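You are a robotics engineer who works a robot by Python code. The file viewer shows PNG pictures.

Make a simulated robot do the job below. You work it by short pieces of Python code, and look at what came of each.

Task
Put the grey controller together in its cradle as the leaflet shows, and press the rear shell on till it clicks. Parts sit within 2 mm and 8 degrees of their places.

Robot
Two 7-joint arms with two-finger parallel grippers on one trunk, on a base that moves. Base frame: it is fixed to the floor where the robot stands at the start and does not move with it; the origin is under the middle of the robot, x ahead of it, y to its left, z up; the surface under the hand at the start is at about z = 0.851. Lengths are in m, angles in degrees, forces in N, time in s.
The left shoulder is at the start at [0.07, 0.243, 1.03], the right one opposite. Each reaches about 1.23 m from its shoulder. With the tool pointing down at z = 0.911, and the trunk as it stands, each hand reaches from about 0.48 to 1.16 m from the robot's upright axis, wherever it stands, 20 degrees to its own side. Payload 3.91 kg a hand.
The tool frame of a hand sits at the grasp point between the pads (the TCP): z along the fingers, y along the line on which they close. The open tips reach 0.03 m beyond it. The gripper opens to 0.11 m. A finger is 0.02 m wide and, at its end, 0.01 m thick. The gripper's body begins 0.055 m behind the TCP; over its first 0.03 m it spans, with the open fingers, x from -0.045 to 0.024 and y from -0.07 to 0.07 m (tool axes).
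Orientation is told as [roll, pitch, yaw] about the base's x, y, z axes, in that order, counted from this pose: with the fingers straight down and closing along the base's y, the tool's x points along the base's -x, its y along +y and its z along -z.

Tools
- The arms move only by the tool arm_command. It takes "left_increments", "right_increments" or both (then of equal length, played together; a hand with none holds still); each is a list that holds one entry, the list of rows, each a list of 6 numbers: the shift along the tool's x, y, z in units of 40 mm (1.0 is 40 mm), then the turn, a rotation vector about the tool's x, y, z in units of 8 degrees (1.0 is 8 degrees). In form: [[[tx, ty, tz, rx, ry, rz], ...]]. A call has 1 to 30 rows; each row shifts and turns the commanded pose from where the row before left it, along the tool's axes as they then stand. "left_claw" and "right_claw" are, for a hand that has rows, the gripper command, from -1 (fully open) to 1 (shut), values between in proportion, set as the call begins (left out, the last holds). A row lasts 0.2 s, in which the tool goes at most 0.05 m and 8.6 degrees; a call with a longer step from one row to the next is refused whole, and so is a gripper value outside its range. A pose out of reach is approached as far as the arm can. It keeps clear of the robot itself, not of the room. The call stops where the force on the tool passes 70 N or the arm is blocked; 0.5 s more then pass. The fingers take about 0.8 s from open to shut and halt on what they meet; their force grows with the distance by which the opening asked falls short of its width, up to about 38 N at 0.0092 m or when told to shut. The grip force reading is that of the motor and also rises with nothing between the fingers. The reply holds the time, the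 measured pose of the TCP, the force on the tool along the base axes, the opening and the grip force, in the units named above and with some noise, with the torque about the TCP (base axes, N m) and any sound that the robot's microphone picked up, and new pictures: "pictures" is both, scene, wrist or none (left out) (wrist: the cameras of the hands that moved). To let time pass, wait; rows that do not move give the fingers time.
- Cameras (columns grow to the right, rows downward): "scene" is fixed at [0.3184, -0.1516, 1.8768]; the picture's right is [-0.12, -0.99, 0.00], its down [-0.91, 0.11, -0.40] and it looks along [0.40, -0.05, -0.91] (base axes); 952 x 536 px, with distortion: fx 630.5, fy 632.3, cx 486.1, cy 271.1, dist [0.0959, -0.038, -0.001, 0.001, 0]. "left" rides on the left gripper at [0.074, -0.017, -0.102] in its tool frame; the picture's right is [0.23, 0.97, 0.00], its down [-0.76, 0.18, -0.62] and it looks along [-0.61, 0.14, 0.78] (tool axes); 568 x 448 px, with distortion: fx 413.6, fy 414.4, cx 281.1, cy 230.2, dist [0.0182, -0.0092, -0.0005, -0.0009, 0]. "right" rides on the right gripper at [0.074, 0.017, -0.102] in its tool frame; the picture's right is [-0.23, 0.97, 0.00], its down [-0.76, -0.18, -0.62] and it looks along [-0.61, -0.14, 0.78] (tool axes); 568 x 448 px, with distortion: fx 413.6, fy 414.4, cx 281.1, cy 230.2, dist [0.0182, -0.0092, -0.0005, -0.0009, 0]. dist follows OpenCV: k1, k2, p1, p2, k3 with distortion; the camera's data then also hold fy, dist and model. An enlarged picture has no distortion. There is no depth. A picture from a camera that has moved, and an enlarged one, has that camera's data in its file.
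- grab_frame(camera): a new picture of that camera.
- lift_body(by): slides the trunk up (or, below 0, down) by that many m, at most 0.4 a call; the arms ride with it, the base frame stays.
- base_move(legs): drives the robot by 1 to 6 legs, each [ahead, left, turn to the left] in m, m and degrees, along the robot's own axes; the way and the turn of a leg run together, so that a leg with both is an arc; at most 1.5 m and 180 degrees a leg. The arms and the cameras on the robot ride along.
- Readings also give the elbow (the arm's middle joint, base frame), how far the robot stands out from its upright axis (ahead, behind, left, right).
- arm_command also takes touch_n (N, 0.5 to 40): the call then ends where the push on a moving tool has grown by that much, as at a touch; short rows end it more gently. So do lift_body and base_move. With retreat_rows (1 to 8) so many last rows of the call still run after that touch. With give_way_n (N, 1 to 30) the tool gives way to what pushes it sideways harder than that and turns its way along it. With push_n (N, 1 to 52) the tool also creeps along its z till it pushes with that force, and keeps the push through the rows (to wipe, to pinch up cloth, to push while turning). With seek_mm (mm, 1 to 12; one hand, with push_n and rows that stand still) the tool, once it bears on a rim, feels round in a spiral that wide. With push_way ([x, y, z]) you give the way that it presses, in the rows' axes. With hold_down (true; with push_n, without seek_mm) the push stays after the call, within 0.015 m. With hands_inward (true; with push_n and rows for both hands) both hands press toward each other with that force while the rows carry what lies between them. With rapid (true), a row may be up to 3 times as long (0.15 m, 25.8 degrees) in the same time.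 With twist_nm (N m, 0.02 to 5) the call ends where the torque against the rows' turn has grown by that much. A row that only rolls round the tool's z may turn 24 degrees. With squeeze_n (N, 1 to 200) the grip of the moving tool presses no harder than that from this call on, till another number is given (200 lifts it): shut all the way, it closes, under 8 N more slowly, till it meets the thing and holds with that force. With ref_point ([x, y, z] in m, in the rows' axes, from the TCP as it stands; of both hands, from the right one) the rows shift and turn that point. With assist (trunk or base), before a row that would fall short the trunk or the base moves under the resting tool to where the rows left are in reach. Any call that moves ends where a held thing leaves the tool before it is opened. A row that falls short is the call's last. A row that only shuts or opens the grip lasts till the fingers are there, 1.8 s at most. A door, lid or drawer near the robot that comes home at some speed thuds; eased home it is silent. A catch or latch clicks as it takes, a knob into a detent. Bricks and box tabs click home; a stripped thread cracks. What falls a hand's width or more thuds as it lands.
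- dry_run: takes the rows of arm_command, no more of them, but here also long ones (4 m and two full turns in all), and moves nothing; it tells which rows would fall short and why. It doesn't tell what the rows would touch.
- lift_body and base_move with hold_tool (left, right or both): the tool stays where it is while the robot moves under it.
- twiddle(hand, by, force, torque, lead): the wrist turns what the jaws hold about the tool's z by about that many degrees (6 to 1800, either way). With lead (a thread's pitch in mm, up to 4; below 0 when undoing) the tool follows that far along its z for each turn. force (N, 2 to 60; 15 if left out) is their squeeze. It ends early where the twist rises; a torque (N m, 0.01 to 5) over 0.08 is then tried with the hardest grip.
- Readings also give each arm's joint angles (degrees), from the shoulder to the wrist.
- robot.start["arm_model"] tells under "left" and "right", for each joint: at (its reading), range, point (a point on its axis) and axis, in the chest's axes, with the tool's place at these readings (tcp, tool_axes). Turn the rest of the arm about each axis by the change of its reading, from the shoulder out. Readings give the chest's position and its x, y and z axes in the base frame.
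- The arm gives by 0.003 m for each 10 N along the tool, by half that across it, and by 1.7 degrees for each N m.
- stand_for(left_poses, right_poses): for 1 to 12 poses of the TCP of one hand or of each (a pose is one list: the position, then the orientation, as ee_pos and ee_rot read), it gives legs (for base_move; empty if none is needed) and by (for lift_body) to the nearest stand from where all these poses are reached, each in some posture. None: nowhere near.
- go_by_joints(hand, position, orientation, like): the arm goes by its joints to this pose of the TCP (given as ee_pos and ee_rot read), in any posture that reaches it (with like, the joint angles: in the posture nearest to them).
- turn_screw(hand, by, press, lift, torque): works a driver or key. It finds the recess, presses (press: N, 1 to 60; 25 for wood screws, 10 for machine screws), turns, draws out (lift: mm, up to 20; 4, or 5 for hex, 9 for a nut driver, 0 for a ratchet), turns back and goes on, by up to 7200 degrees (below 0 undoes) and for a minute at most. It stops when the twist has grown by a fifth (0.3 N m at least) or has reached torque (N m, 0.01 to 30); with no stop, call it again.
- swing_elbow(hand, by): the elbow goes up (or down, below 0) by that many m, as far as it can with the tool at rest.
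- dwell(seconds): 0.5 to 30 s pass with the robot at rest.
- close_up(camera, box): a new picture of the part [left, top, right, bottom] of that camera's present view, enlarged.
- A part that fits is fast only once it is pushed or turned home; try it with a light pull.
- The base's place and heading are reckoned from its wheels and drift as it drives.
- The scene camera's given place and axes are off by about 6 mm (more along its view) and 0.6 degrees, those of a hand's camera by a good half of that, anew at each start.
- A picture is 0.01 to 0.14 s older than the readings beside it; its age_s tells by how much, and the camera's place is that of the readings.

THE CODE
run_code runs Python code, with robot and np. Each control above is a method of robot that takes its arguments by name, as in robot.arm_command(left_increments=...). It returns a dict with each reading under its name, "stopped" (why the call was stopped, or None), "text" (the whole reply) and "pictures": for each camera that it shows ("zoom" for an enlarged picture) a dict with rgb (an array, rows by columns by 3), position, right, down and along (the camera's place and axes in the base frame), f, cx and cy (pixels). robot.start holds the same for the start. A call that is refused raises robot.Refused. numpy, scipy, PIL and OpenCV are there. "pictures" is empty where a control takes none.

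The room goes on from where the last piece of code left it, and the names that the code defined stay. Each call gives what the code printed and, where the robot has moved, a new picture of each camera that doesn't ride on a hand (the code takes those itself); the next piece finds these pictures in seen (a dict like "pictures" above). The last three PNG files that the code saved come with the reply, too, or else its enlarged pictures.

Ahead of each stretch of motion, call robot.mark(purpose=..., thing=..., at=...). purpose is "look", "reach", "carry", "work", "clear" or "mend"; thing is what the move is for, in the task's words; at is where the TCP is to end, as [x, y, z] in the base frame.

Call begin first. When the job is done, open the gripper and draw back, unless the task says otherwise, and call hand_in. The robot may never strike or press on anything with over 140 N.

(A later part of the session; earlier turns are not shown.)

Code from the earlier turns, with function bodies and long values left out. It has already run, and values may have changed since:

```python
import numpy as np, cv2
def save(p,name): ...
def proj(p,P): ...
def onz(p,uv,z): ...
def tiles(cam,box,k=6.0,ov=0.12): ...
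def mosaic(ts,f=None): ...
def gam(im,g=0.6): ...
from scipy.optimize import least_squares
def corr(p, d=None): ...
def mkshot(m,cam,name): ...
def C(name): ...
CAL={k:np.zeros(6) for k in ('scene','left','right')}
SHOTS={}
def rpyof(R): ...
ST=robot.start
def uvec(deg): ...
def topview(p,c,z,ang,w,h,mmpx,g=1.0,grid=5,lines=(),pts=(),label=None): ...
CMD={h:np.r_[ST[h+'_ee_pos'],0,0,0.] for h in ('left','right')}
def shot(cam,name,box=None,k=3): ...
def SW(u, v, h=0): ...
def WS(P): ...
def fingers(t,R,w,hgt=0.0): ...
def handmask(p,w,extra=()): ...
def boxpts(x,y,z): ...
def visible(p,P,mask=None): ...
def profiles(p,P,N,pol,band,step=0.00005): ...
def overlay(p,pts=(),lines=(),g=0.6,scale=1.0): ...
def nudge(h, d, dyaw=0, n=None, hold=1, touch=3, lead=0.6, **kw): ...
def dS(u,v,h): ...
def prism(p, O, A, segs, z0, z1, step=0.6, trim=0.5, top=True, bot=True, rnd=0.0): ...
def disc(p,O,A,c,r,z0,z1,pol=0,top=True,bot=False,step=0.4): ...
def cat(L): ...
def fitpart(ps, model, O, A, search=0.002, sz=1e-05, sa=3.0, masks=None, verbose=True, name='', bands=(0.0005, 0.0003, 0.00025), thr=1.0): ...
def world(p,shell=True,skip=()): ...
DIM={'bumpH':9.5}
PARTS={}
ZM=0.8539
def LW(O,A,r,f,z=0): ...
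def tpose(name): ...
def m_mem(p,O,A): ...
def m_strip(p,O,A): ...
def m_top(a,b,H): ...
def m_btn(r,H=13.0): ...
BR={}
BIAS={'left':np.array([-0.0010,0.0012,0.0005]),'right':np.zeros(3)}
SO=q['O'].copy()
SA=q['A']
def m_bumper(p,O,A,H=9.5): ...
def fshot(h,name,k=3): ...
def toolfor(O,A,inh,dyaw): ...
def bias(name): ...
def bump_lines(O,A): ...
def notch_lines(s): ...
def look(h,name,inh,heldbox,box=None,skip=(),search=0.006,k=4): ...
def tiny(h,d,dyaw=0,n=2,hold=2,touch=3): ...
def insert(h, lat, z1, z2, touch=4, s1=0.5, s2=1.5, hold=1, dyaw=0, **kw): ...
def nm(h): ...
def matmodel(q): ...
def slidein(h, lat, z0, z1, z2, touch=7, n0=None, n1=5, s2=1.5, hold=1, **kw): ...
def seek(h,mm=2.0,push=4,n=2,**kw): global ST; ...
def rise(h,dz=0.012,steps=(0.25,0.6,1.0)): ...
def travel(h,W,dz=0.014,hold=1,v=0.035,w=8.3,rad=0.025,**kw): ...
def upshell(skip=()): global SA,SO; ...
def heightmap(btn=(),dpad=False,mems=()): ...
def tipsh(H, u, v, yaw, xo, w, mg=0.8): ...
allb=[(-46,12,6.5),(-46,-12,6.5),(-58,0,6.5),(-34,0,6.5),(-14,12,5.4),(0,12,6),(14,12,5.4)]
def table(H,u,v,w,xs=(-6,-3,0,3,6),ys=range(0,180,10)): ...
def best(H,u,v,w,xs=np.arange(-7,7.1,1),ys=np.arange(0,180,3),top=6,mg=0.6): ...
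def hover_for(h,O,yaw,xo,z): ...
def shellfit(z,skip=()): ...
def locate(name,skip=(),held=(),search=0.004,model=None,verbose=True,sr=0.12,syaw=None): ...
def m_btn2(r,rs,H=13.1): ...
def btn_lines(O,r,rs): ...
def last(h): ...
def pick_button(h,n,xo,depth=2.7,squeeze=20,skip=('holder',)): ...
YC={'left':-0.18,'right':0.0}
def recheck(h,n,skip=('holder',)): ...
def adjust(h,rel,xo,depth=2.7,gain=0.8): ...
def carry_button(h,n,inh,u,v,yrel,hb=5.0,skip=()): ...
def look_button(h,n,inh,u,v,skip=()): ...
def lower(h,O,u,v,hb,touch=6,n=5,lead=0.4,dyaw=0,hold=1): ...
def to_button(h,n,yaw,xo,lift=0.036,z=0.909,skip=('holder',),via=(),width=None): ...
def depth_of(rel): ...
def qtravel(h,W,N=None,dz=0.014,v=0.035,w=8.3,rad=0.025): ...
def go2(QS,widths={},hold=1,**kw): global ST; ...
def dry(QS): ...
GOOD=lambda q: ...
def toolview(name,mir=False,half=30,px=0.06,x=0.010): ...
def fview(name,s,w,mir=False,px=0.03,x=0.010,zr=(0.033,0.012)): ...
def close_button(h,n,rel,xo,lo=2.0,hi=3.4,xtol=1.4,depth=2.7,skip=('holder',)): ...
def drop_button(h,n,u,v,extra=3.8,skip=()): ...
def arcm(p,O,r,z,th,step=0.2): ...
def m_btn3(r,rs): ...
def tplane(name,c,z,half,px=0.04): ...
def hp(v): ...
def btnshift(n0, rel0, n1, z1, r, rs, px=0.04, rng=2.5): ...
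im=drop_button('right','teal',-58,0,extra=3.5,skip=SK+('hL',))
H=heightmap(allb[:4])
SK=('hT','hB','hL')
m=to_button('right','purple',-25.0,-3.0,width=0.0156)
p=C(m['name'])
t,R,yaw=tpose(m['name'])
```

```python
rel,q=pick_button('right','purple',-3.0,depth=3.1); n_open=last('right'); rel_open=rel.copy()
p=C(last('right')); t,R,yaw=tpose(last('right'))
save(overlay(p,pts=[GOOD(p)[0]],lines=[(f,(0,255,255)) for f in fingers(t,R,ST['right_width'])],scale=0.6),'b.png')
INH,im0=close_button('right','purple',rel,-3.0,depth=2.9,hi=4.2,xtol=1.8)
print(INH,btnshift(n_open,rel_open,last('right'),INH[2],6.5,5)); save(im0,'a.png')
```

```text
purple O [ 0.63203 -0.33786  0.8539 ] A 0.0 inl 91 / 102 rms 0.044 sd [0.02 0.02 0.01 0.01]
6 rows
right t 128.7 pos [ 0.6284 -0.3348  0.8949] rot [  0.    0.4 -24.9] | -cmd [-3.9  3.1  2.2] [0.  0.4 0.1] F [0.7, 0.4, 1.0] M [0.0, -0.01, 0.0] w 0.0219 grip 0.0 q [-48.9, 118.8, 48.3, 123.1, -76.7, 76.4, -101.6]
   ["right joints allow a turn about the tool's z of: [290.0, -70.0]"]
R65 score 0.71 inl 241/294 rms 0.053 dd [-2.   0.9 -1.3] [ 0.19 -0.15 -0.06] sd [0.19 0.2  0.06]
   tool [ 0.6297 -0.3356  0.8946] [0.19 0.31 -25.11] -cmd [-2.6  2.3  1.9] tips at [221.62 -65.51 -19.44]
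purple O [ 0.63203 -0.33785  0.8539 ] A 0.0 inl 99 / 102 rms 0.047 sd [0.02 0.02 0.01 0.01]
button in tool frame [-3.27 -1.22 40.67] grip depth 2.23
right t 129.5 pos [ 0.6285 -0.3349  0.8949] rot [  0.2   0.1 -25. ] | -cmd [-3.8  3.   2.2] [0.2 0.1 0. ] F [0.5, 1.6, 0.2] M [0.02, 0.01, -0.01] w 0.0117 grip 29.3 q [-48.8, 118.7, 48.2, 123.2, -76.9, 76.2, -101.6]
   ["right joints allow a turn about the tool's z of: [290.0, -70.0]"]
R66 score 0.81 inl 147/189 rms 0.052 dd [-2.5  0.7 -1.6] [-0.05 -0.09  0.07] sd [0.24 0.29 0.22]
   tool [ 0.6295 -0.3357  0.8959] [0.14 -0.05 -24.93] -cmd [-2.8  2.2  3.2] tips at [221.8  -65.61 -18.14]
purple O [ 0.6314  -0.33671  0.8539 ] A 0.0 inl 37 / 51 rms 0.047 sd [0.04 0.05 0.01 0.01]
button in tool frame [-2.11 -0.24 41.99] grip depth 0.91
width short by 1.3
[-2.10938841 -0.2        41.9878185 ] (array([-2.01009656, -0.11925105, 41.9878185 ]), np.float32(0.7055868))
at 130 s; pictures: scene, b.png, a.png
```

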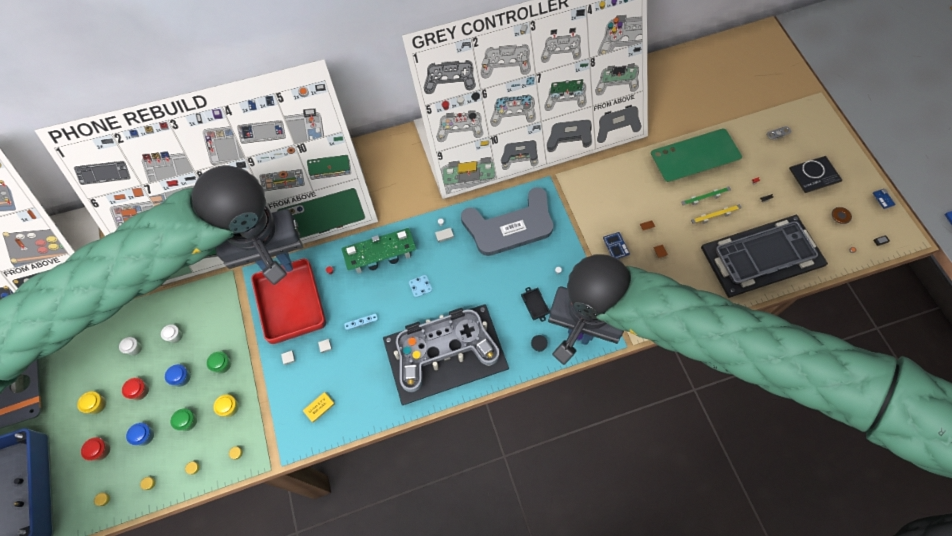

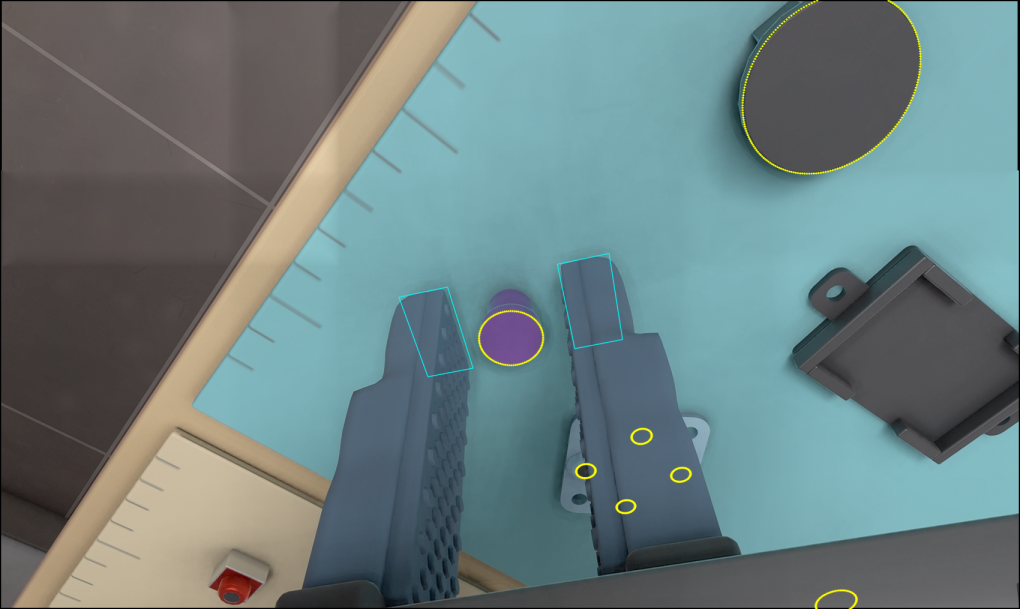

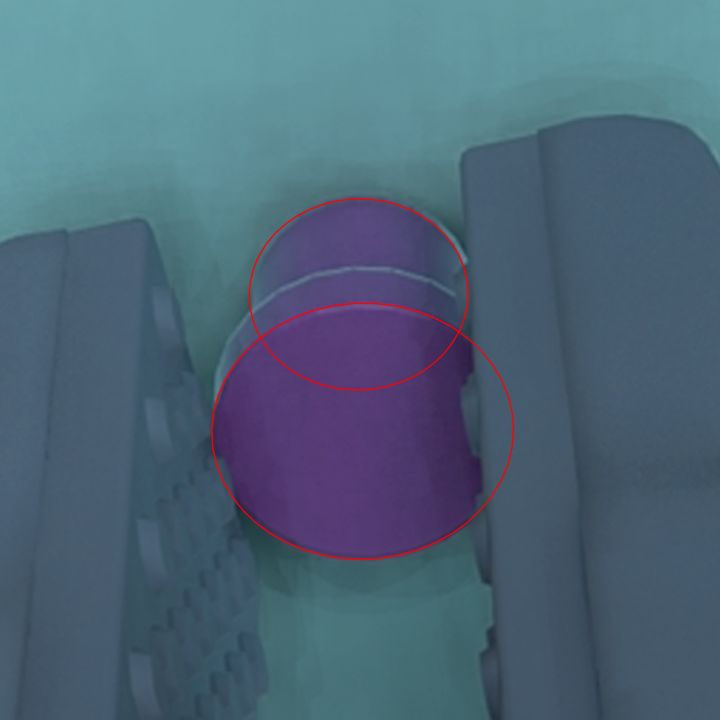

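```python
G_=lambda q:world(q,False,skip=('holder','purple','memB','white2'))
sv=SHOTS['R65']['dd'].copy()
locate('R65',model=G_,search=0.005); ta=tpose('R65')[0]; locate('R66',model=G_,search=0.005); tb=tpose('R66')[0]; SHOTS['R65']['dd']=sv
print((tb-ta)*1e3)
src='''
def relmove(n0,n1,z=None,excl=(),verbose=True):
    # camera pose of n1 from flow of still things against the located n0 (points taken near height z)
    z=ZM+0.003 if z is None else z; a=SHOTS[n0]; b=SHOTS[n1]; p0=C(n0); h=a['cam']
    g0=cv2.cvtColor(gam(a['rgb'],0.6),cv2.COLOR_RGB2GRAY); g1=cv2.cvtColor(gam(b['rgb'],0.6),cv2.COLOR_RGB2GRAY)
    M=np.array([[b['f']/a['f'],0,b['cx']-a['cx']*b['f']/a['f']],[0,b['f']/a['f'],b['cy']-a['cy']*b['f']/a['f']]]); g1=cv2.warpAffine(g1,M,g0.shape[::-1],flags=cv2.INTER_CUBIC|cv2.WARP_INVERSE_MAP)
    mk=1-cv2.dilate(handmask(a,a['st'][h+'_width'],excl)|handmask(a,b['st'][h+'_width'],excl),np.ones((61,61),np.uint8))
    pts=cv2.goodFeaturesToTrack(g0,300,0.01,12,mask=mk,blockSize=7).reshape(-1,2); P=onz(p0,pts,z); k=visible(p0,P)
    loc=np.c_[(P-[0.72,-0.13,0])@uvec(12.57-90),(P-[0.72,-0.13,0])@uvec(12.57)]; k&=(loc[:,1]>-0.178)&(loc[:,1]<0.185); pts=pts[k]; P=P[k]
    f=lambda g:np.clip(128+2*(cv2.GaussianBlur(g.astype(np.float32),(0,0),1)-cv2.GaussianBlur(g.astype(np.float32),(0,0),15)),0,255).astype(np.uint8)
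    q,st,er=cv2.calcOpticalFlowPyrLK(f(g0),f(g1),pts.astype(np.float32),None,winSize=(25,25),maxLevel=4); k=st.ravel()>0; q=q[k]@M[:,:2].T+M[:,2]; P=P[k]
    def fn(y): return (proj(corr(b,CAL[h]+y*1e-3),P)-q).ravel()
    s=least_squares(fn,np.zeros(6),loss='soft_l1',f_scale=1.0); s=least_squares(fn,s.x,loss='cauchy',f_scale=0.3); b['dd']=s.x*1e-3
    e=np.linalg.norm(s.fun.reshape(-1,2),axis=1); t0=tpose(n0)[0]; t1,R1,_=tpose(n1)
    if verbose: print('relmove',(e<0.6).sum(),'/',len(e),'shift',((t1-t0)*1e3).round(2),'rot',rpyof(R1).round(2))
    return C(n1)
'''
open('lib24.py','w').write(src); exec(src)
p=relmove('R65','R66',excl=[boxpts((-.012,.012),(-.008,.008),(.026,.043))])
t,R,yaw=tpose('R66'); q=fitpart(p,m_btn(6.5,13.1),PARTS['purple']['O'],0,search=0.0025,sa=0.01,masks=[handmask(SHOTS['R66'],ST['right_width']+0.001)]); rel=R.T@(q['O']-t)*1e3; print(rel,depth_of(rel),btnshift('R65',rel_open,'R66',rel[2],6.5,5))
```

```text
R65 score 0.82 inl 146/182 rms 0.053 dd [-2.   1.3 -2.4] [-0.03 -0.07 -0.  ] sd [0.25 0.29 0.22]
   tool [ 0.6293 -0.3357  0.8958] [-0.05 0.29 -25.05] -cmd [-3.   2.2  3.1] tips at [221.71 -66.02 -18.2 ]
R66 score 0.81 inl 143/180 rms 0.051 dd [-2.4  0.7 -1.6] [-0.04 -0.06 -0.  ] sd [0.25 0.29 0.23]
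   tool [ 0.6295 -0.3357  0.8959] [0.14 -0.01 -25.00] -cmd [-2.9  2.2  3.1] tips at [221.79 -65.69 -18.17]
[ 0.15469108 -0.02787557  0.0305874 ]
relmove 60 / 63 shift [ 0.13 -0.07  0.05] rot [  0.39   0.07 -25.08]
 O [ 0.63111 -0.33602  0.8539 ] A 0.0 inl 44 / 51 rms 0.053 sd [0.03 0.05 0.01 0.01]
[-1.33789105 -0.08818446 40.73368986] 2.1663101434737477 (array([-1.37009656e+00,  7.48948934e-04,  4.07336899e+01]), np.float32(0.69865835))
at 130 s; pictures: none, as the robot has not moved
```

```python
src='''
def recheck(h,n,skip=('holder',)):
    n0=last(h); m=fshot(h,nm(h)); p=relmove(n0,m['name'],excl=[boxpts((-.016,.016),(-.008,.008),(.026,.043))]); t,R,yaw=tpose(m['name'])
    q=fitpart(p,m_btn(BR[n],13.1),PARTS[n]['O'],0,search=0.0025,sa=0.01,name=n,masks=[handmask(m,ST[h+'_width']+0.001)]); rel=R.T@(q['O']-t)*1e3
    print('button in tool frame',rel.round(2),'grip depth',round(29.8-(rel[2]-13.1),2)); return rel,q
'''
open('lib25.py','w').write(src); exec(src)
INH=np.array([-1.35,-0.08,40.73]); BIAS['right']=np.array([-0.0033,0.0005,0.002])
O,yaw,im=carry_button('right','purple',INH,-34,0,-40,hb=7,skip=SK)
save(im,'a.png')
```

```text
15 rows
right t 133.5 pos [ 0.6367 -0.0728  0.9326] rot [  0.1   0.3 -27.1] | -cmd [-1.9 -0.3  2.6] [0.1 0.3 0.1] F [0.0, 0.0, 0.3] M [0.01, -0.02, -0.01] w 0.0117 grip 29.4 q [-54.1, 146.1, 59.8, 119.6, -67.6, 69.2, -79.2]
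   ["right joints allow a turn about the tool's z of: [250.0, -90.0]"]
R67 score 0.63 inl 669/705 rms 0.051 dd [-2.8  0.8 -2. ] [ 0.06 -0.17 -0.11] sd [0.11 0.14 0.04]
   tool [ 0.6348 -0.0733  0.933 ] [0.20 0.23 -27.20] -cmd [-3.8 -0.8  2.9] tips at [-33.01  -2.52  18.93]
   part at [-32.14  -1.54   8.  ] yaw-SA -39.97
at 134 s; pictures: scene, a.png
```

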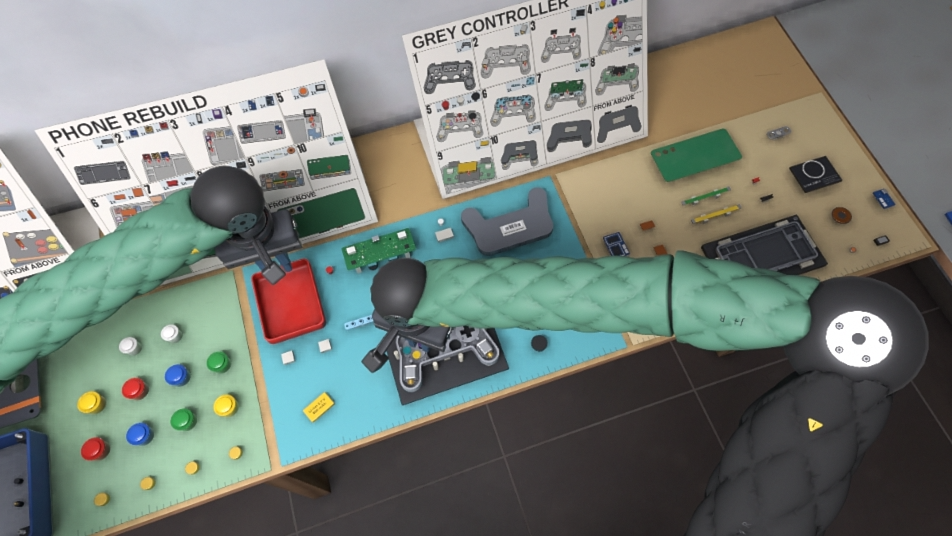

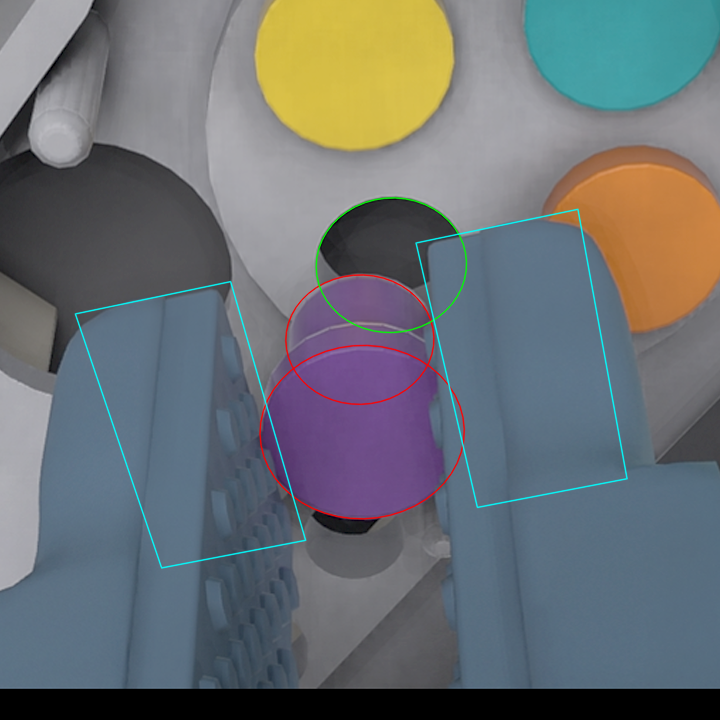

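```python
lower('right',O,-33.6,-0.1,0.8)
O,yaw,im=look_button('right','purple',INH,-34,0,SK); save(im,'a.png')
```

```text
6 rows
right t 134.9 pos [ 0.6367 -0.0691  0.9243] rot [  0.1   0.3 -27.1] | -cmd [-3.   1.7  1.5] [0.1 0.3 0.1] F [-0.5, -0.6, 0.4] M [0.01, -0.02, -0.03] w 0.0117 grip 29.1 q [-55.1, 146.3, 60.1, 119.4, -68.4, 69.2, -78.7]
   ["right joints allow a turn about the tool's z of: [250.0, -90.0]"]
R68 score 0.70 inl 629/667 rms 0.053 dd [-1.   0.3 -1.8] [-0.01 -0.16 -0.18] sd [0.12 0.13 0.04]
   tool [ 0.6362 -0.0709  0.9257] [0.13 0.23 -27.21] -cmd [-3.5 -0.1  2.9] tips at [-35.03  -0.64  11.67]
   part at [-34.15   0.33   0.74] yaw-SA -39.99
at 135 s; pictures: scene, a.png
```

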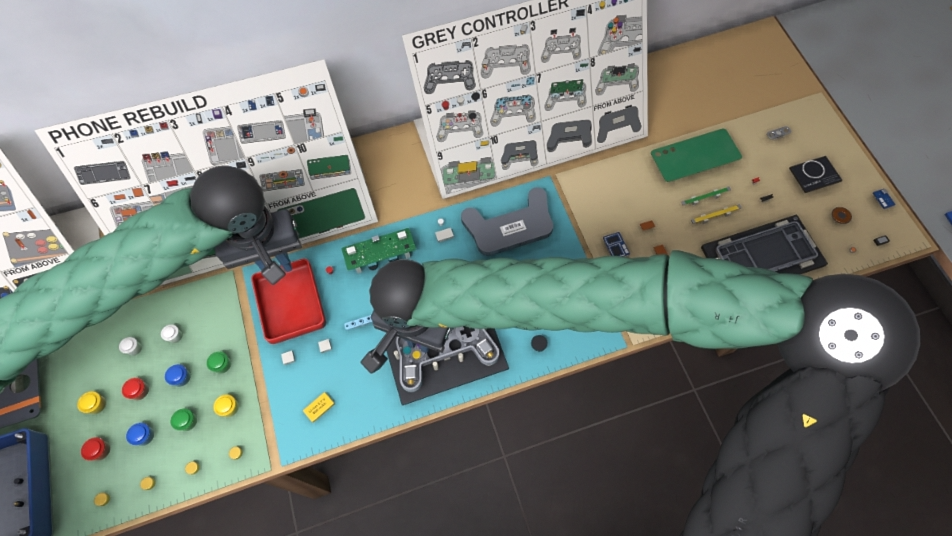

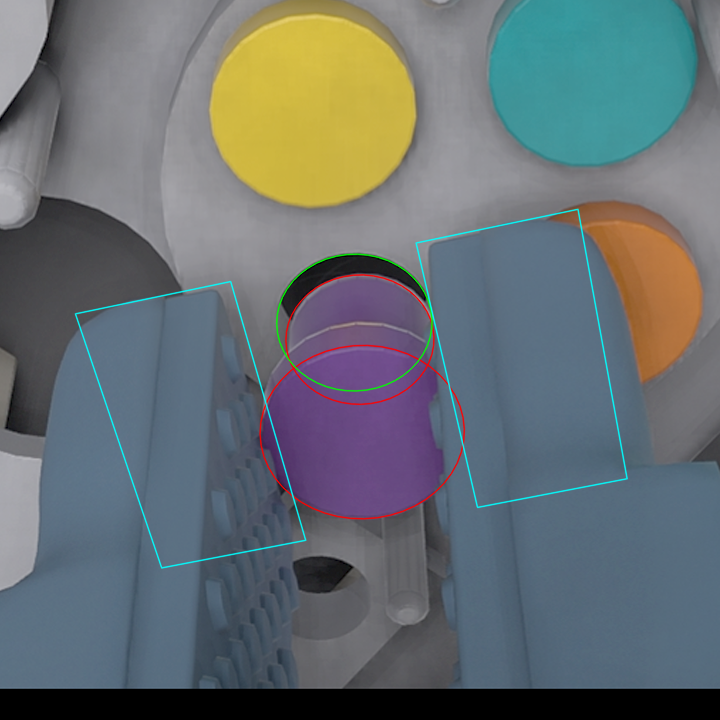

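```python
d=dS(0.1,-0.08,0)*1e3
insert('right',d,1.5,1.6,touch=6,s1=.75,s2=.8)
O,yaw,im=look_button('right','purple',INH,-34,0,SK); save(im,'a.png')
```

```text
6 rows
right t 136.3 pos [ 0.6369 -0.0703  0.9219] rot [  0.1   0.3 -27.1] | -cmd [-2.7  0.6  2.2] [0.1 0.3 0.1] F [-0.4, -0.4, -0.3] M [-0.01, -0.05, -0.01] w 0.0117 grip 29.2 q [-55.2, 146.3, 59.9, 119.5, -68.6, 68.9, -78.6]
   ["right joints allow a turn about the tool's z of: [250.0, -90.0]"]
R69 score 0.57 inl 598/636 rms 0.053 dd [-3.5 -0.3 -2.4] [-0.01 -0.07  0.09] sd [0.12 0.13 0.04]
   tool [ 0.6359 -0.0711  0.9226] [0.16 0.22 -26.92] -cmd [-3.8 -0.3  2.9] tips at [-34.87  -1.02   8.61]
   part at [-33.99  -0.04  -2.33] yaw-SA -39.7
at 136 s; pictures: scene, a.png
```

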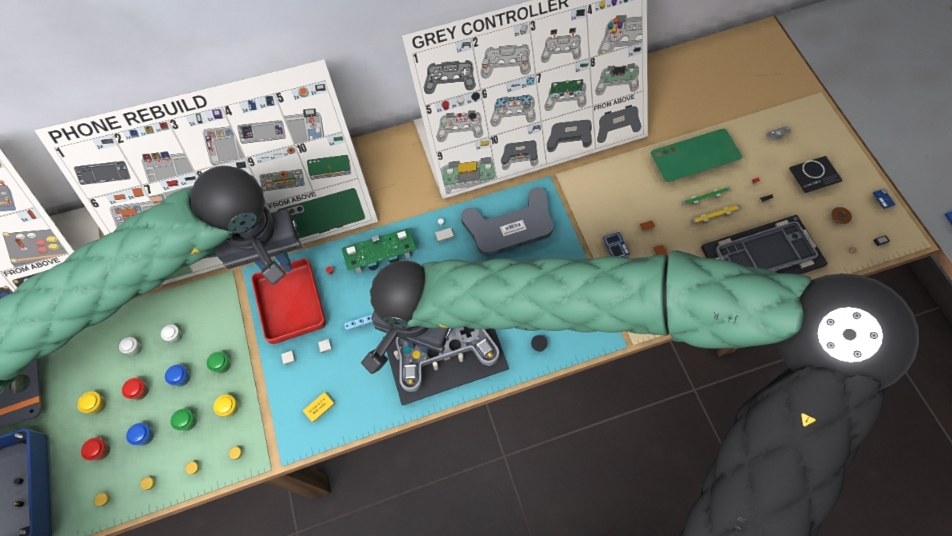

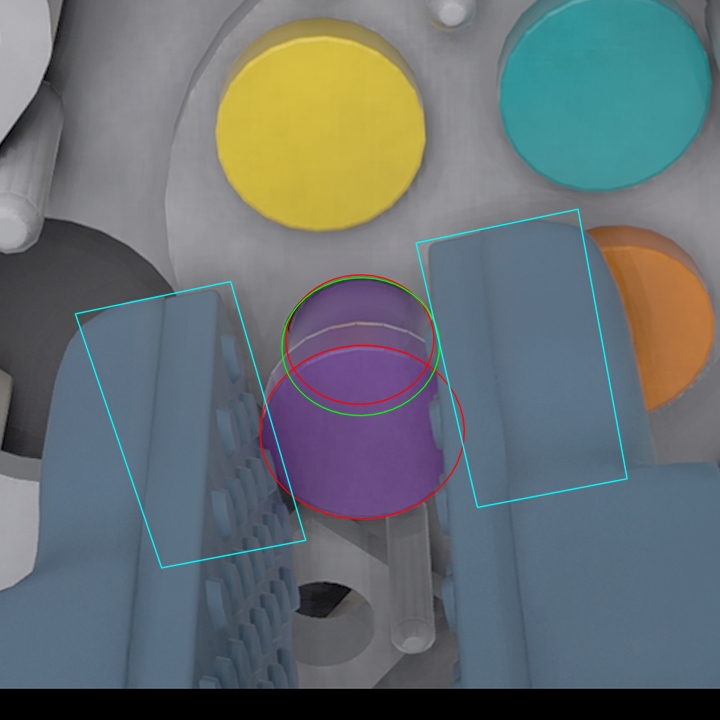

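```python
im=drop_button('right','purple',-34,0,extra=3.6,skip=SK+('hR',)); save(im,'a.png'); SK=SK+('hR',)
```

```text
right t 136.9 pos [ 0.637  -0.0698  0.9216] rot [  0.    0.3 -27.1] | -cmd [-2.6  1.1  1.9] [0.  0.3 0.1] F [0.4, -0.3, -0.4] M [-0.01, -0.01, -0.02] w 0.0156 grip 0.1 q [-55.3, 146.4, 59.9, 119.5, -68.6, 68.9, -78.6]
   ["right joints allow a turn about the tool's z of: [250.0, -90.0]"]
R70 score 0.63 inl 599/634 rms 0.053 dd [-2.8  0.5 -2.3] [ 0.03 -0.09  0.1 ] sd [0.12 0.13 0.04]
   tool [ 0.636  -0.0707  0.9223] [0.10 0.30 -26.93] -cmd [-3.7  0.2  2.6] tips at [-35.32  -0.86   8.29]
purple O [ 0.63724 -0.07234  0.88614] A 0.0 inl 94 / 102 rms 0.034 sd [0.14 0.11 0.29 0.01]
top at [-33.26   0.09   1.92]
at 137 s; pictures: scene, a.png
```

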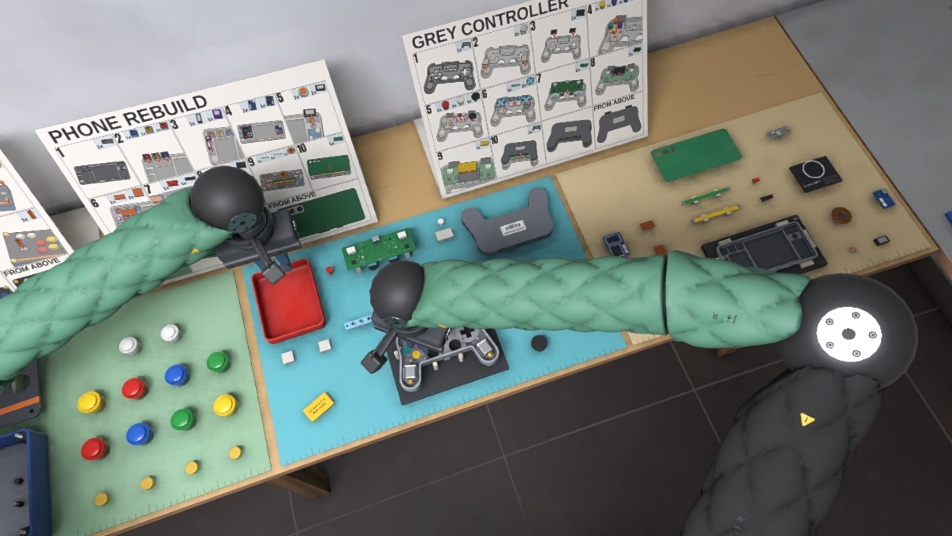

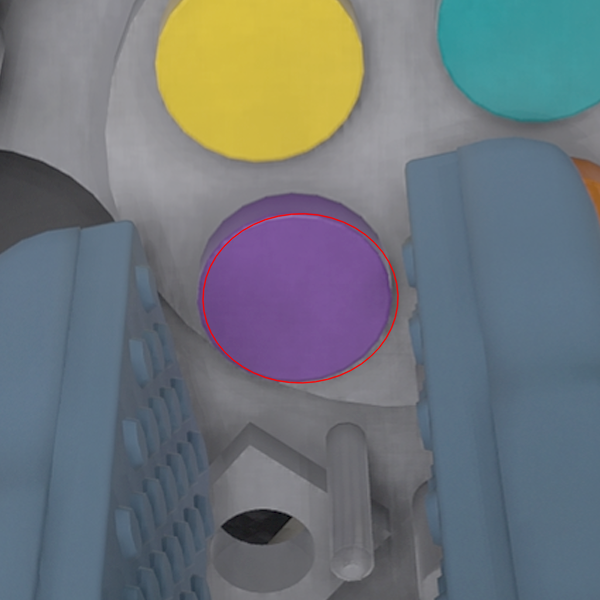

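```python
m=shot('left','Lw1',[0,0,568,340]); p=locate('Lw1',model=GOOD,search=0.006)
save(overlay(p,pts=[GOOD(p)[0]],g=0.8),'a.png')
z=mosaic(tiles('scene',[250,205,470,345],k=6)); zs=corr(mkshot(z,'scene','Sb'))
save(topview(zs,(0.81,0.03),0.885,12.57,220,120,0.15,g=0.8,grid=10),'b.png')
```

```text
Lw1 score 0.85 inl 94/94 rms 0.033 dd [ 0.4 -0.8 -1.5] [-0.01  0.   -0.  ] sd [0.45 0.49 0.52]
   tool [0.7758 0.144  0.9709] [0.06 -0.14 12.28] -cmd [ 0.8  4.  -4.1] tips at [-213.68  183.16   56.83]
at 137 s; pictures: a.png, b.png
```

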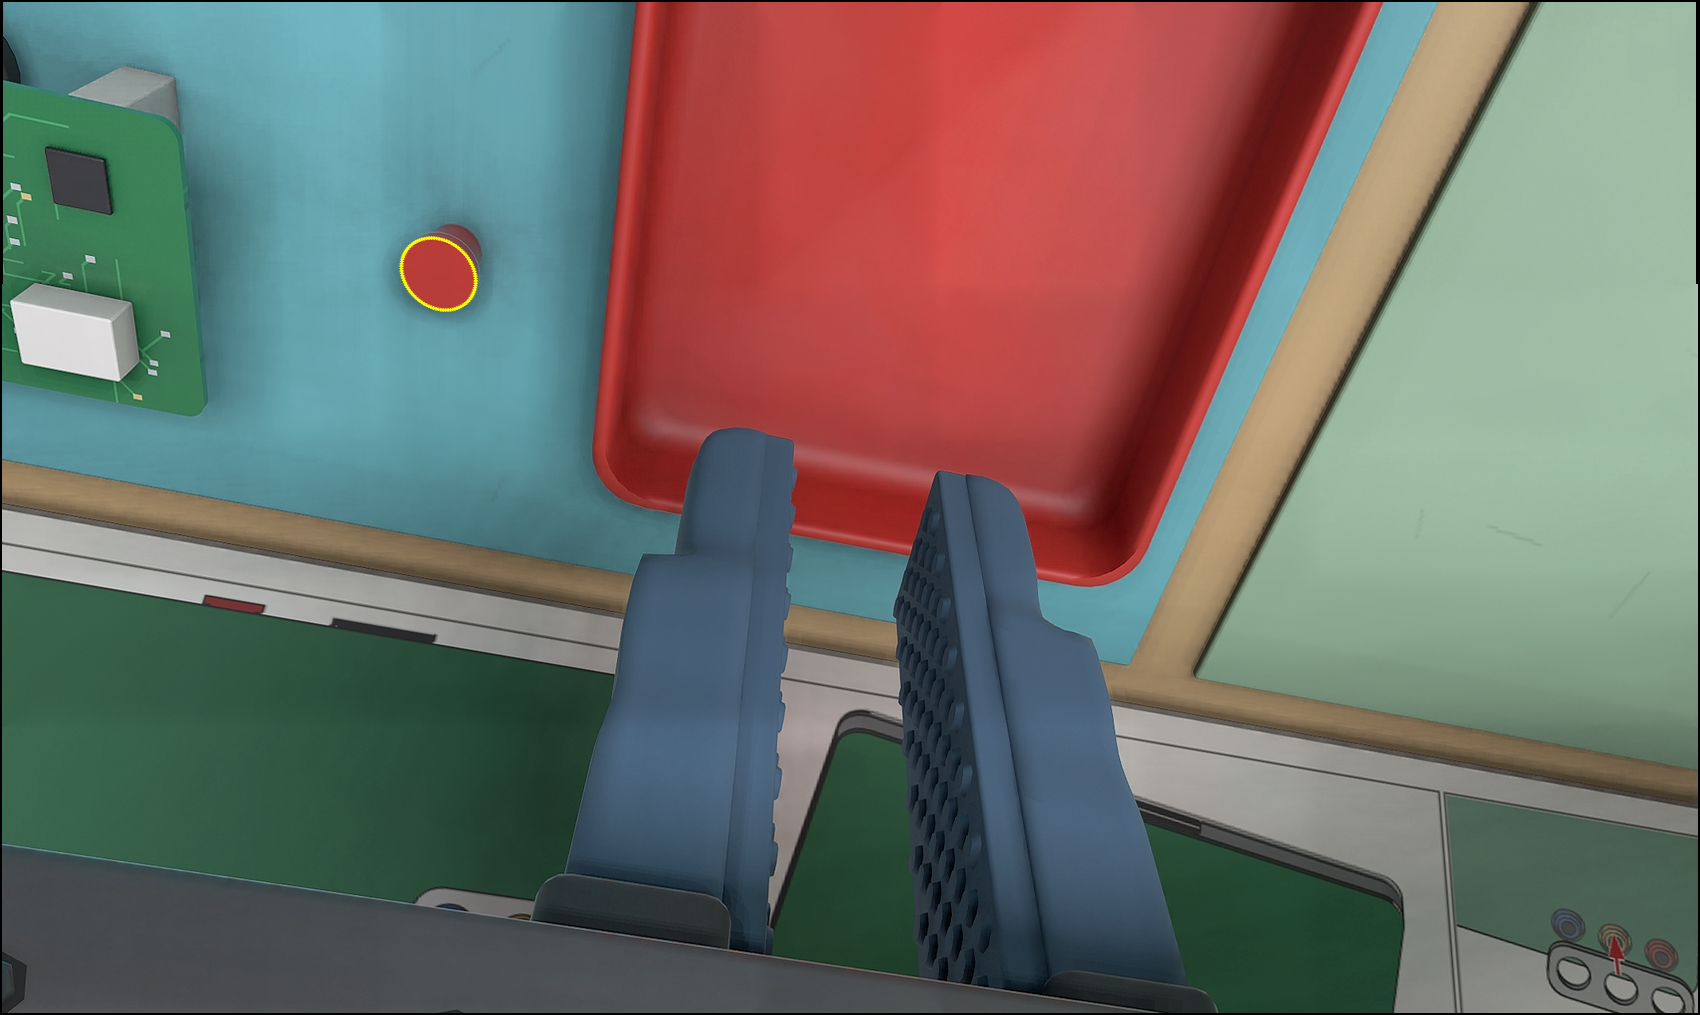

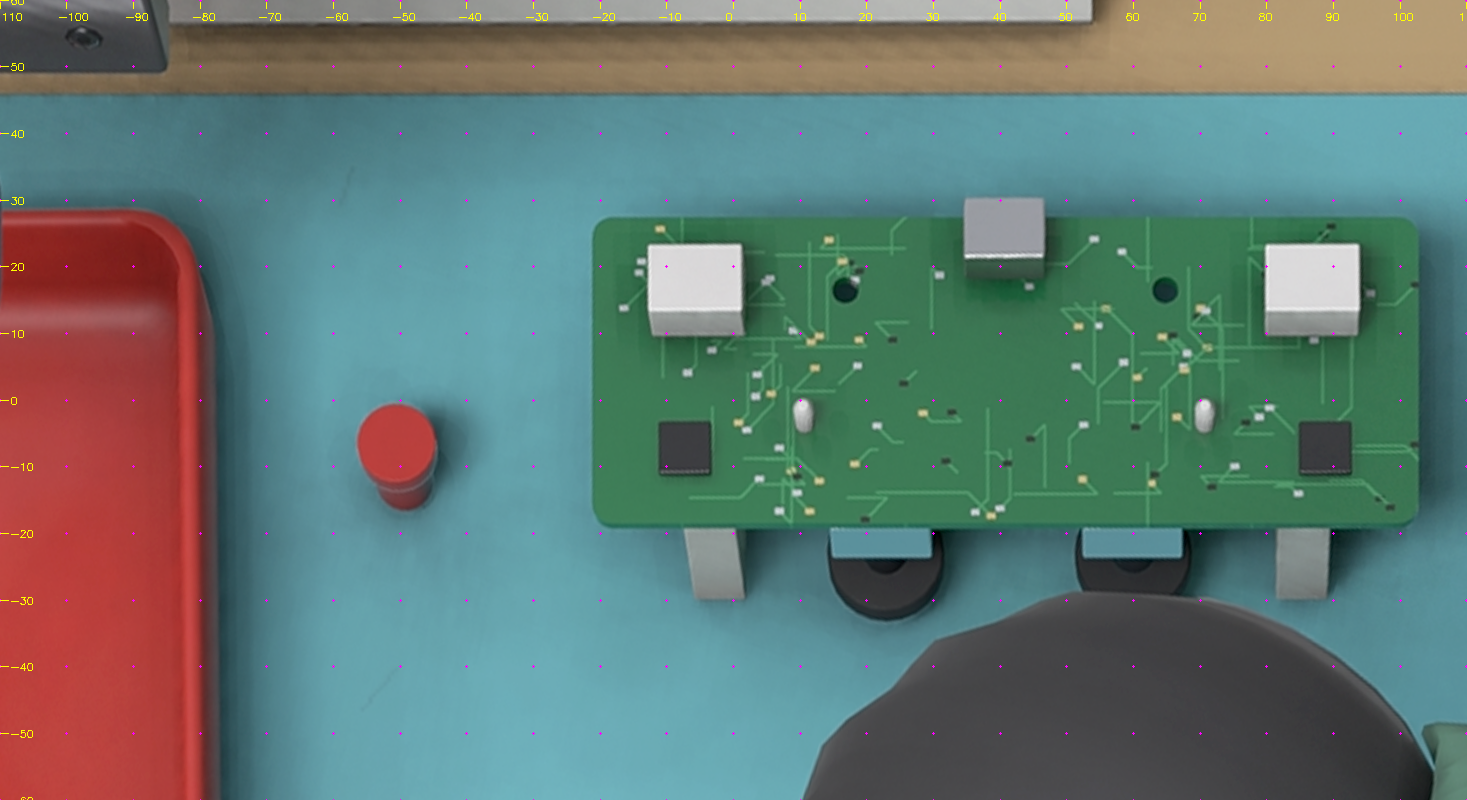

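```python
BIAS['left']=np.array([0.001,0.003,-0.0035])
c=CMD['right']; TR=hover_for('right',PARTS['white2']['O'],-32.0,-6.0,0.908)
a=c.copy(); a[2]+=0.036; a[:2]+=(TR-c)[:2]*0.1; b=TR.copy(); b[2]=0.94; b[:2]-=(TR-c)[:2]*0.06
QR=qtravel('right',[a,b,TR])
TL=hover_for('left',PARTS['red']['O'],12.6,0.0,0.912); b=TL.copy(); b[2]+=0.04
QL=qtravel('left',[b,TL],N=len(QR),dz=0,rad=0.02)
robot.mark(purpose='reach',thing='red button and white button',at=[float(TL[0]),float(TL[1]),0.894])
r=go2({'left':QL,'right':QR},{'left':0.018})
m=fshot('right',nm('right')); locate(m['name'],model=GOOD,search=0.006); RH=m['name']
m=fshot('left',nm('left')); p=locate(m['name'],model=GOOD,search=0.006); t,R,yaw=tpose(m['name'])
save(overlay(p,pts=[GOOD(p)[0]],lines=[(f,(0,255,255)) for f in fingers(t,R,ST['left_width'])],scale=0.7),'a.png')
p=C(RH); save(overlay(p,pts=[GOOD(p)[0]],scale=0.7),'b.png')
z=upshell(SK); save(topview(z,SW(0,-10),SO[2]+0.003,SA,190,120,0.2,g=0.7,grid=0),'c.png')
```

```text
15 rows
left t 140.7 pos [0.802  0.0784 0.912 ] rot [ 0.  -0.1 12.3] | -cmd [ 1.7 -0.7 -3.5] [ 0.  -0.1 -0.3] F [0.1, 0.3, 0.1] M [-0.04, 0.02, -0.02] w 0.0186 grip 0.1 q [95.3, 33.6, -88.6, 97.4, -85.7, 93.5, -103.8]
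right t 140.7 pos [ 0.7494 -0.3179  0.9082] rot [  0.   -0.1 -31.8] | -cmd [-4.2 -0.2  2.2] [ 0.  -0.1  0.2] F [0.5, 0.3, 0.7] M [0.01, -0.01, 0.03] w 0.0156 grip 0.1 q [-52.8, 129.8, 49.1, 107.4, -71.3, 73.5, -101.9]
   ["left joints allow a turn about the tool's z of: [60.0, -280.0]", "right joints allow a turn about the tool's z of: [280.0, -70.0]"]
R71 score 0.56 inl 298/298 rms 0.043 dd [-1.3  1.2 -0.5] [ 0.08 -0.03 -0.03] sd [0.26 0.29 0.12]
   tool [ 0.749  -0.3186  0.9088] [0.06 -0.09 -31.75] -cmd [-4.6 -1.   2.8] tips at [231.67  54.67  -5.21]
L72 score 0.83 inl 91/94 rms 0.038 dd [ 0.5 -0.9 -1.9] [ 0.01 -0.02  0.  ] sd [0.35 0.36 0.41]
   tool [0.8005 0.0782 0.9146] [0.16 -0.14 12.28] -cmd [ 0.3 -0.9 -0.9] tips at [-144.02  192.7     0.57]
shell O [ 0.64522 -0.10437  0.88423] A 12.63 inl 1888 / 2011 rms 0.038 sd [0.01 0.01 0.01 0.01]
shell moved [-0.26  0.79  0.  ] -0.15
at 141 s; pictures: scene, a.png, b.png, c.png
```

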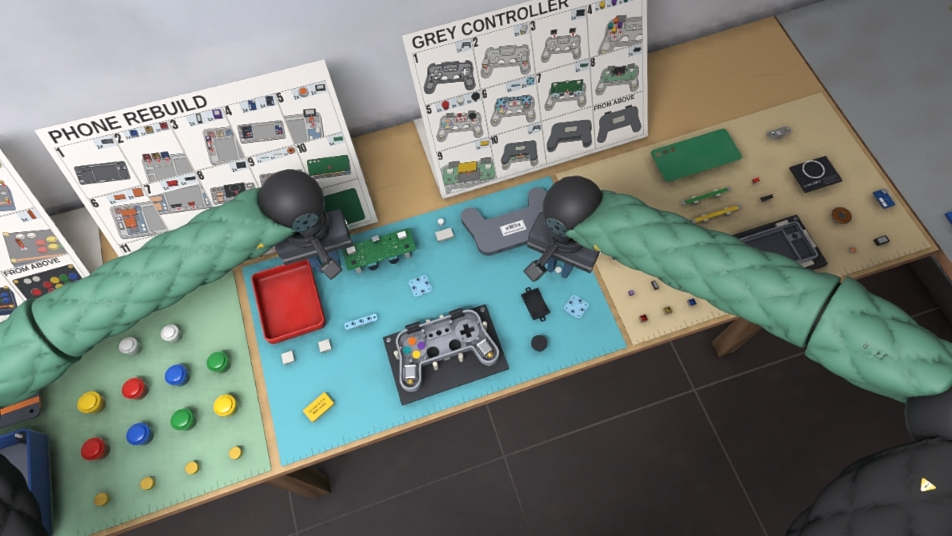

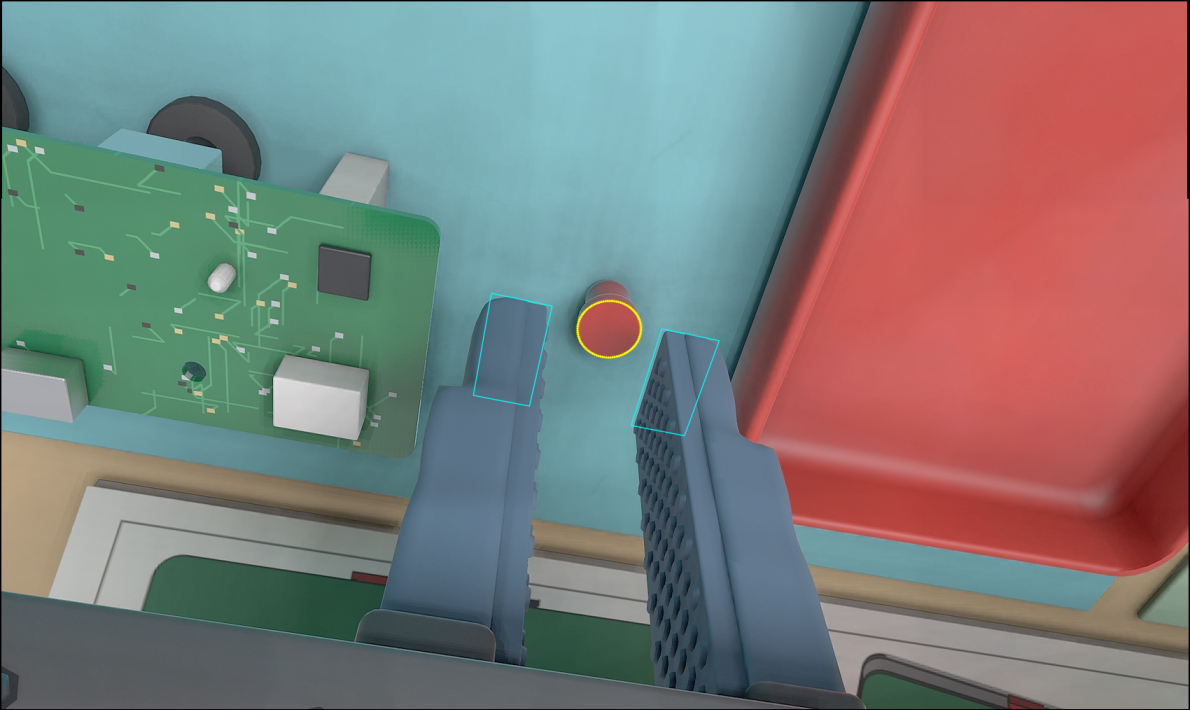

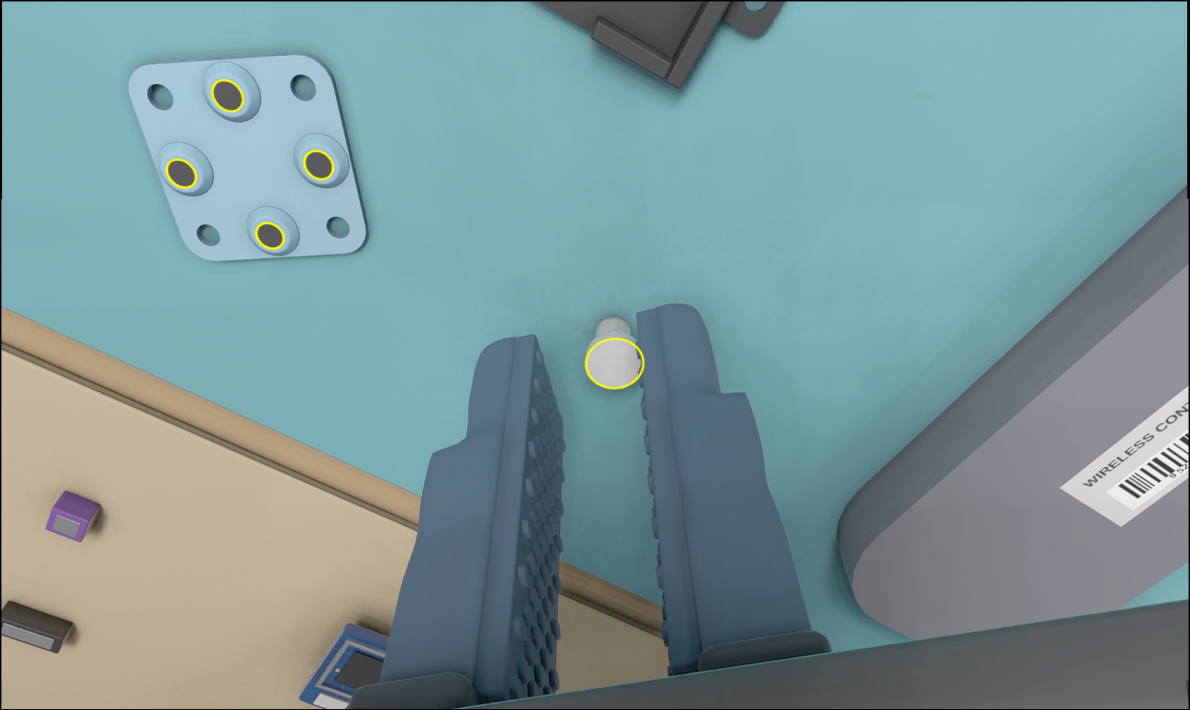

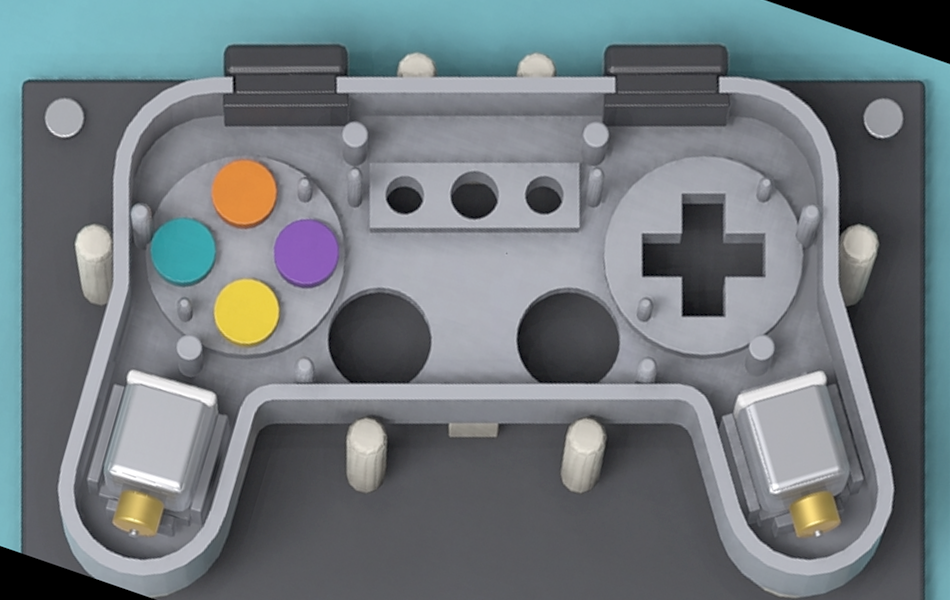

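```python
src='''
def m_board(p,O,A):
    a,b=DIM['board']
    L=prism(p,O,A,[((-a+3,-b),(a-3,-b)),((a,-b+3),(a,b-3)),((a-3,b),(9,b)),((-9,b),(-a+3,b)),((-a,b-3),(-a,-b+3))],-1.6,0,0.6,0.5,bot=False)
    L=[(P,N,pol) for P,N,pol in L if ((p['position']-P)*N).sum(1).max()<0.002]+[x for x in prism(p,O,A,[((-a+3,-b),(a-3,-b)),((a,-b+3),(a,b-3)),((a-3,b),(9,b)),((-9,b),(-a+3,b)),((-a,b-3),(-a,-b+3))],-1.6,0,0.6,0.5,top=False)]
    for s in (-1,1): L+=disc(p,O,A,(24*s,12),1.9,0,0,step=0.25)
    return cat(L)
'''
open('lib26.py','w').write(src); exec(src); DIM['board']=(62,23)
OB=LW([0.81,0.03,0.885],12.57,40.8,4.4)
cand=[n for n,s in SHOTS.items() if s['cam']!='scene' and 'frac' in s and n[0] in 'LR']
for n in cand:
    p=C(n); P,N,pol=m_board(p,OB,12.57); k=visible(p,P,handmask(SHOTS[n],SHOTS[n]['st'][SHOTS[n]['cam']+'_width']))
    if k.sum()>60: print(n,k.sum(),len(P),p['position'].round(3),round(SHOTS[n]['frac'],2))
q=fitpart([C('S0')],m_board,OB,12.57,search=0.002,name='board S0')
```

```text
L44 123 588 [0.672 0.031 1.006] 1.0
L45 89 588 [0.673 0.03  0.996] 0.99
L46 79 588 [0.672 0.031 0.995] 1.0
L47 72 588 [0.672 0.032 0.995] 1.0
L49 61 588 [0.671 0.03  0.993] 1.0
Lw1 142 588 [0.706 0.11  1.07 ] 1.0
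L72 252 588 [0.731 0.044 1.014] 0.97
board S0 O [ 0.82323 -0.00884  0.885  ] A 12.56 inl 493 / 588 rms 0.056 sd [0.01 0.01 0.01 0.02]
at 141 s; pictures: none, as the robot has not moved
```

```python
mk=lambda n:handmask(SHOTS[n],SHOTS[n]['st'][SHOTS[n]['cam']+'_width'])
c0=C('S0')['position']; O0=q['O'].copy()
for n in ('L44','L45','L72','Lw1'):
    p=C(n); res=[]
    for z_ in np.arange(0.880,0.892,0.0002):
        O_=c0+(O0-c0)*(z_-c0[2])/(O0[2]-c0[2]); P,N,pol=m_board(p,O_,12.56); k=visible(p,P,mk(n)); s,m_=profiles(p,P[k],N[k],pol[k],0.0004); res.append((np.minimum(m_[:,np.abs(s)<0.00011].max(1),12).mean(),z_))
    res.sort(reverse=True); print(n,np.round(res[:4],4).tolist())
```

```text
L44 [[10.7785, 0.8852], [10.7765, 0.8854], [10.7393, 0.8856], [10.6294, 0.8858]]
L45 [[10.2812, 0.8856], [10.25, 0.8884], [10.2298, 0.8886], [10.2022, 0.8854]]
L72 [[10.9166, 0.8868], [10.8803, 0.8866], [10.8124, 0.8864], [10.7239, 0.887]]
Lw1 [[8.6397, 0.8858], [8.6178, 0.8862], [8.6104, 0.886], [8.3951, 0.8872]]
at 141 s; pictures: none, as the robot has not moved
```

```python
z_=0.8855; OB=c0+(O0-c0)*(z_-c0[2])/(O0[2]-c0[2]); PARTS['board']=dict(O=OB,A=12.56,model=m_board)
p=locate('L72',model=GOOD,search=0.004)
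src='''
def pick_button(h,n,xo,depth=2.7,skip=('holder',),nm0=None,op=9):
    nm0=nm0 or last(h); t,R,yaw=tpose(nm0); p=C(nm0); r_=BR[n]
    q=fitpart(p,m_btn(r_,13.1),PARTS[n]['O'],0,search=0.002,sa=0.01,name=n,masks=[handmask(SHOTS[nm0],ST[h+'_width'])]); assert q['frac']>0.5
    tg=toolfor(q['O'],yaw,(xo,YC[h],0),0)[:3]; tg[2]=ZM+(13.1-depth+29.8)/1000; d=tg-t; d[:2]*=0.8
    nudge(h,d,0,touch=4,n=5,width=(2*r_+op)/1000 if op else None)
    m=fshot(h,nm(h)); G_=lambda q:world(q,False,skip=skip); p=locate(m['name'],model=G_,search=0.005); t,R,yaw=tpose(m['name'])
    q=fitpart(p,m_btn(r_,13.1),q['O'],0,search=0.002,sa=0.01,name=n,masks=[handmask(m,ST[h+'_width'])]); rel=R.T@(q['O']-t)*1e3
    print('button in tool frame',rel.round(2),'grip depth',round(29.8-(rel[2]-13.1),2)); return rel,q
'''
open('lib27.py','w').write(src); exec(src)
rel,q=pick_button('left','red',0.0,depth=3.0,op=None); n_open=last('left'); rel_open=rel.copy()
p=C(last('left')); t,R,yaw=tpose(last('left'))
save(overlay(p,pts=[GOOD(p)[0]],lines=[(f,(0,255,255)) for f in fingers(t,R,ST['left_width'])],scale=0.7),'b.png')
```

```text
L72 score 0.75 inl 309/345 rms 0.036 dd [ 0.9 -1.1 -0.9] [-0.07 -0.08 -0.07] sd [0.21 0.2  0.08]
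   tool [0.801  0.0785 0.9137] [0.07 -0.18 12.21] -cmd [ 0.7 -0.5 -1.8] tips at [-144.45  192.06   -0.38]
red O [0.80126 0.08207 0.8539 ] A 0.0 inl 88 / 94 rms 0.05 sd [0.02 0.02 0.01 0.01]
6 rows
left t 142.1 pos [0.8017 0.083  0.8926] rot [ 0.  -0.1 12.3] | -cmd [ 1.2  1.  -3. ] [ 0.  -0.1 -0.3] F [-0.2, -0.3, -1.3] M [-0.04, 0.0, -0.03] w 0.0186 grip 0.0 q [94.1, 34.0, -89.1, 97.6, -86.8, 92.5, -104.0]
   ["left joints allow a turn about the tool's z of: [60.0, -280.0]"]
L73 score 0.67 inl 321/360 rms 0.036 dd [-0.1 -2.6 -0. ] [-0.05 -0.09 -0.14] sd [0.16 0.17 0.07]
   tool [0.8022 0.0822 0.8937] [0.04 -0.19 12.16] -cmd [ 1.7  0.2 -1.9] tips at [-147.74  194.09  -20.32]
red O [0.80126 0.08207 0.8539 ] A 0.0 inl 83 / 94 rms 0.04 sd [0.02 0.02 0.01 0.01]
button in tool frame [ 1.1   0.06 39.81] grip depth 3.09
at 142 s; pictures: scene, b.png
```

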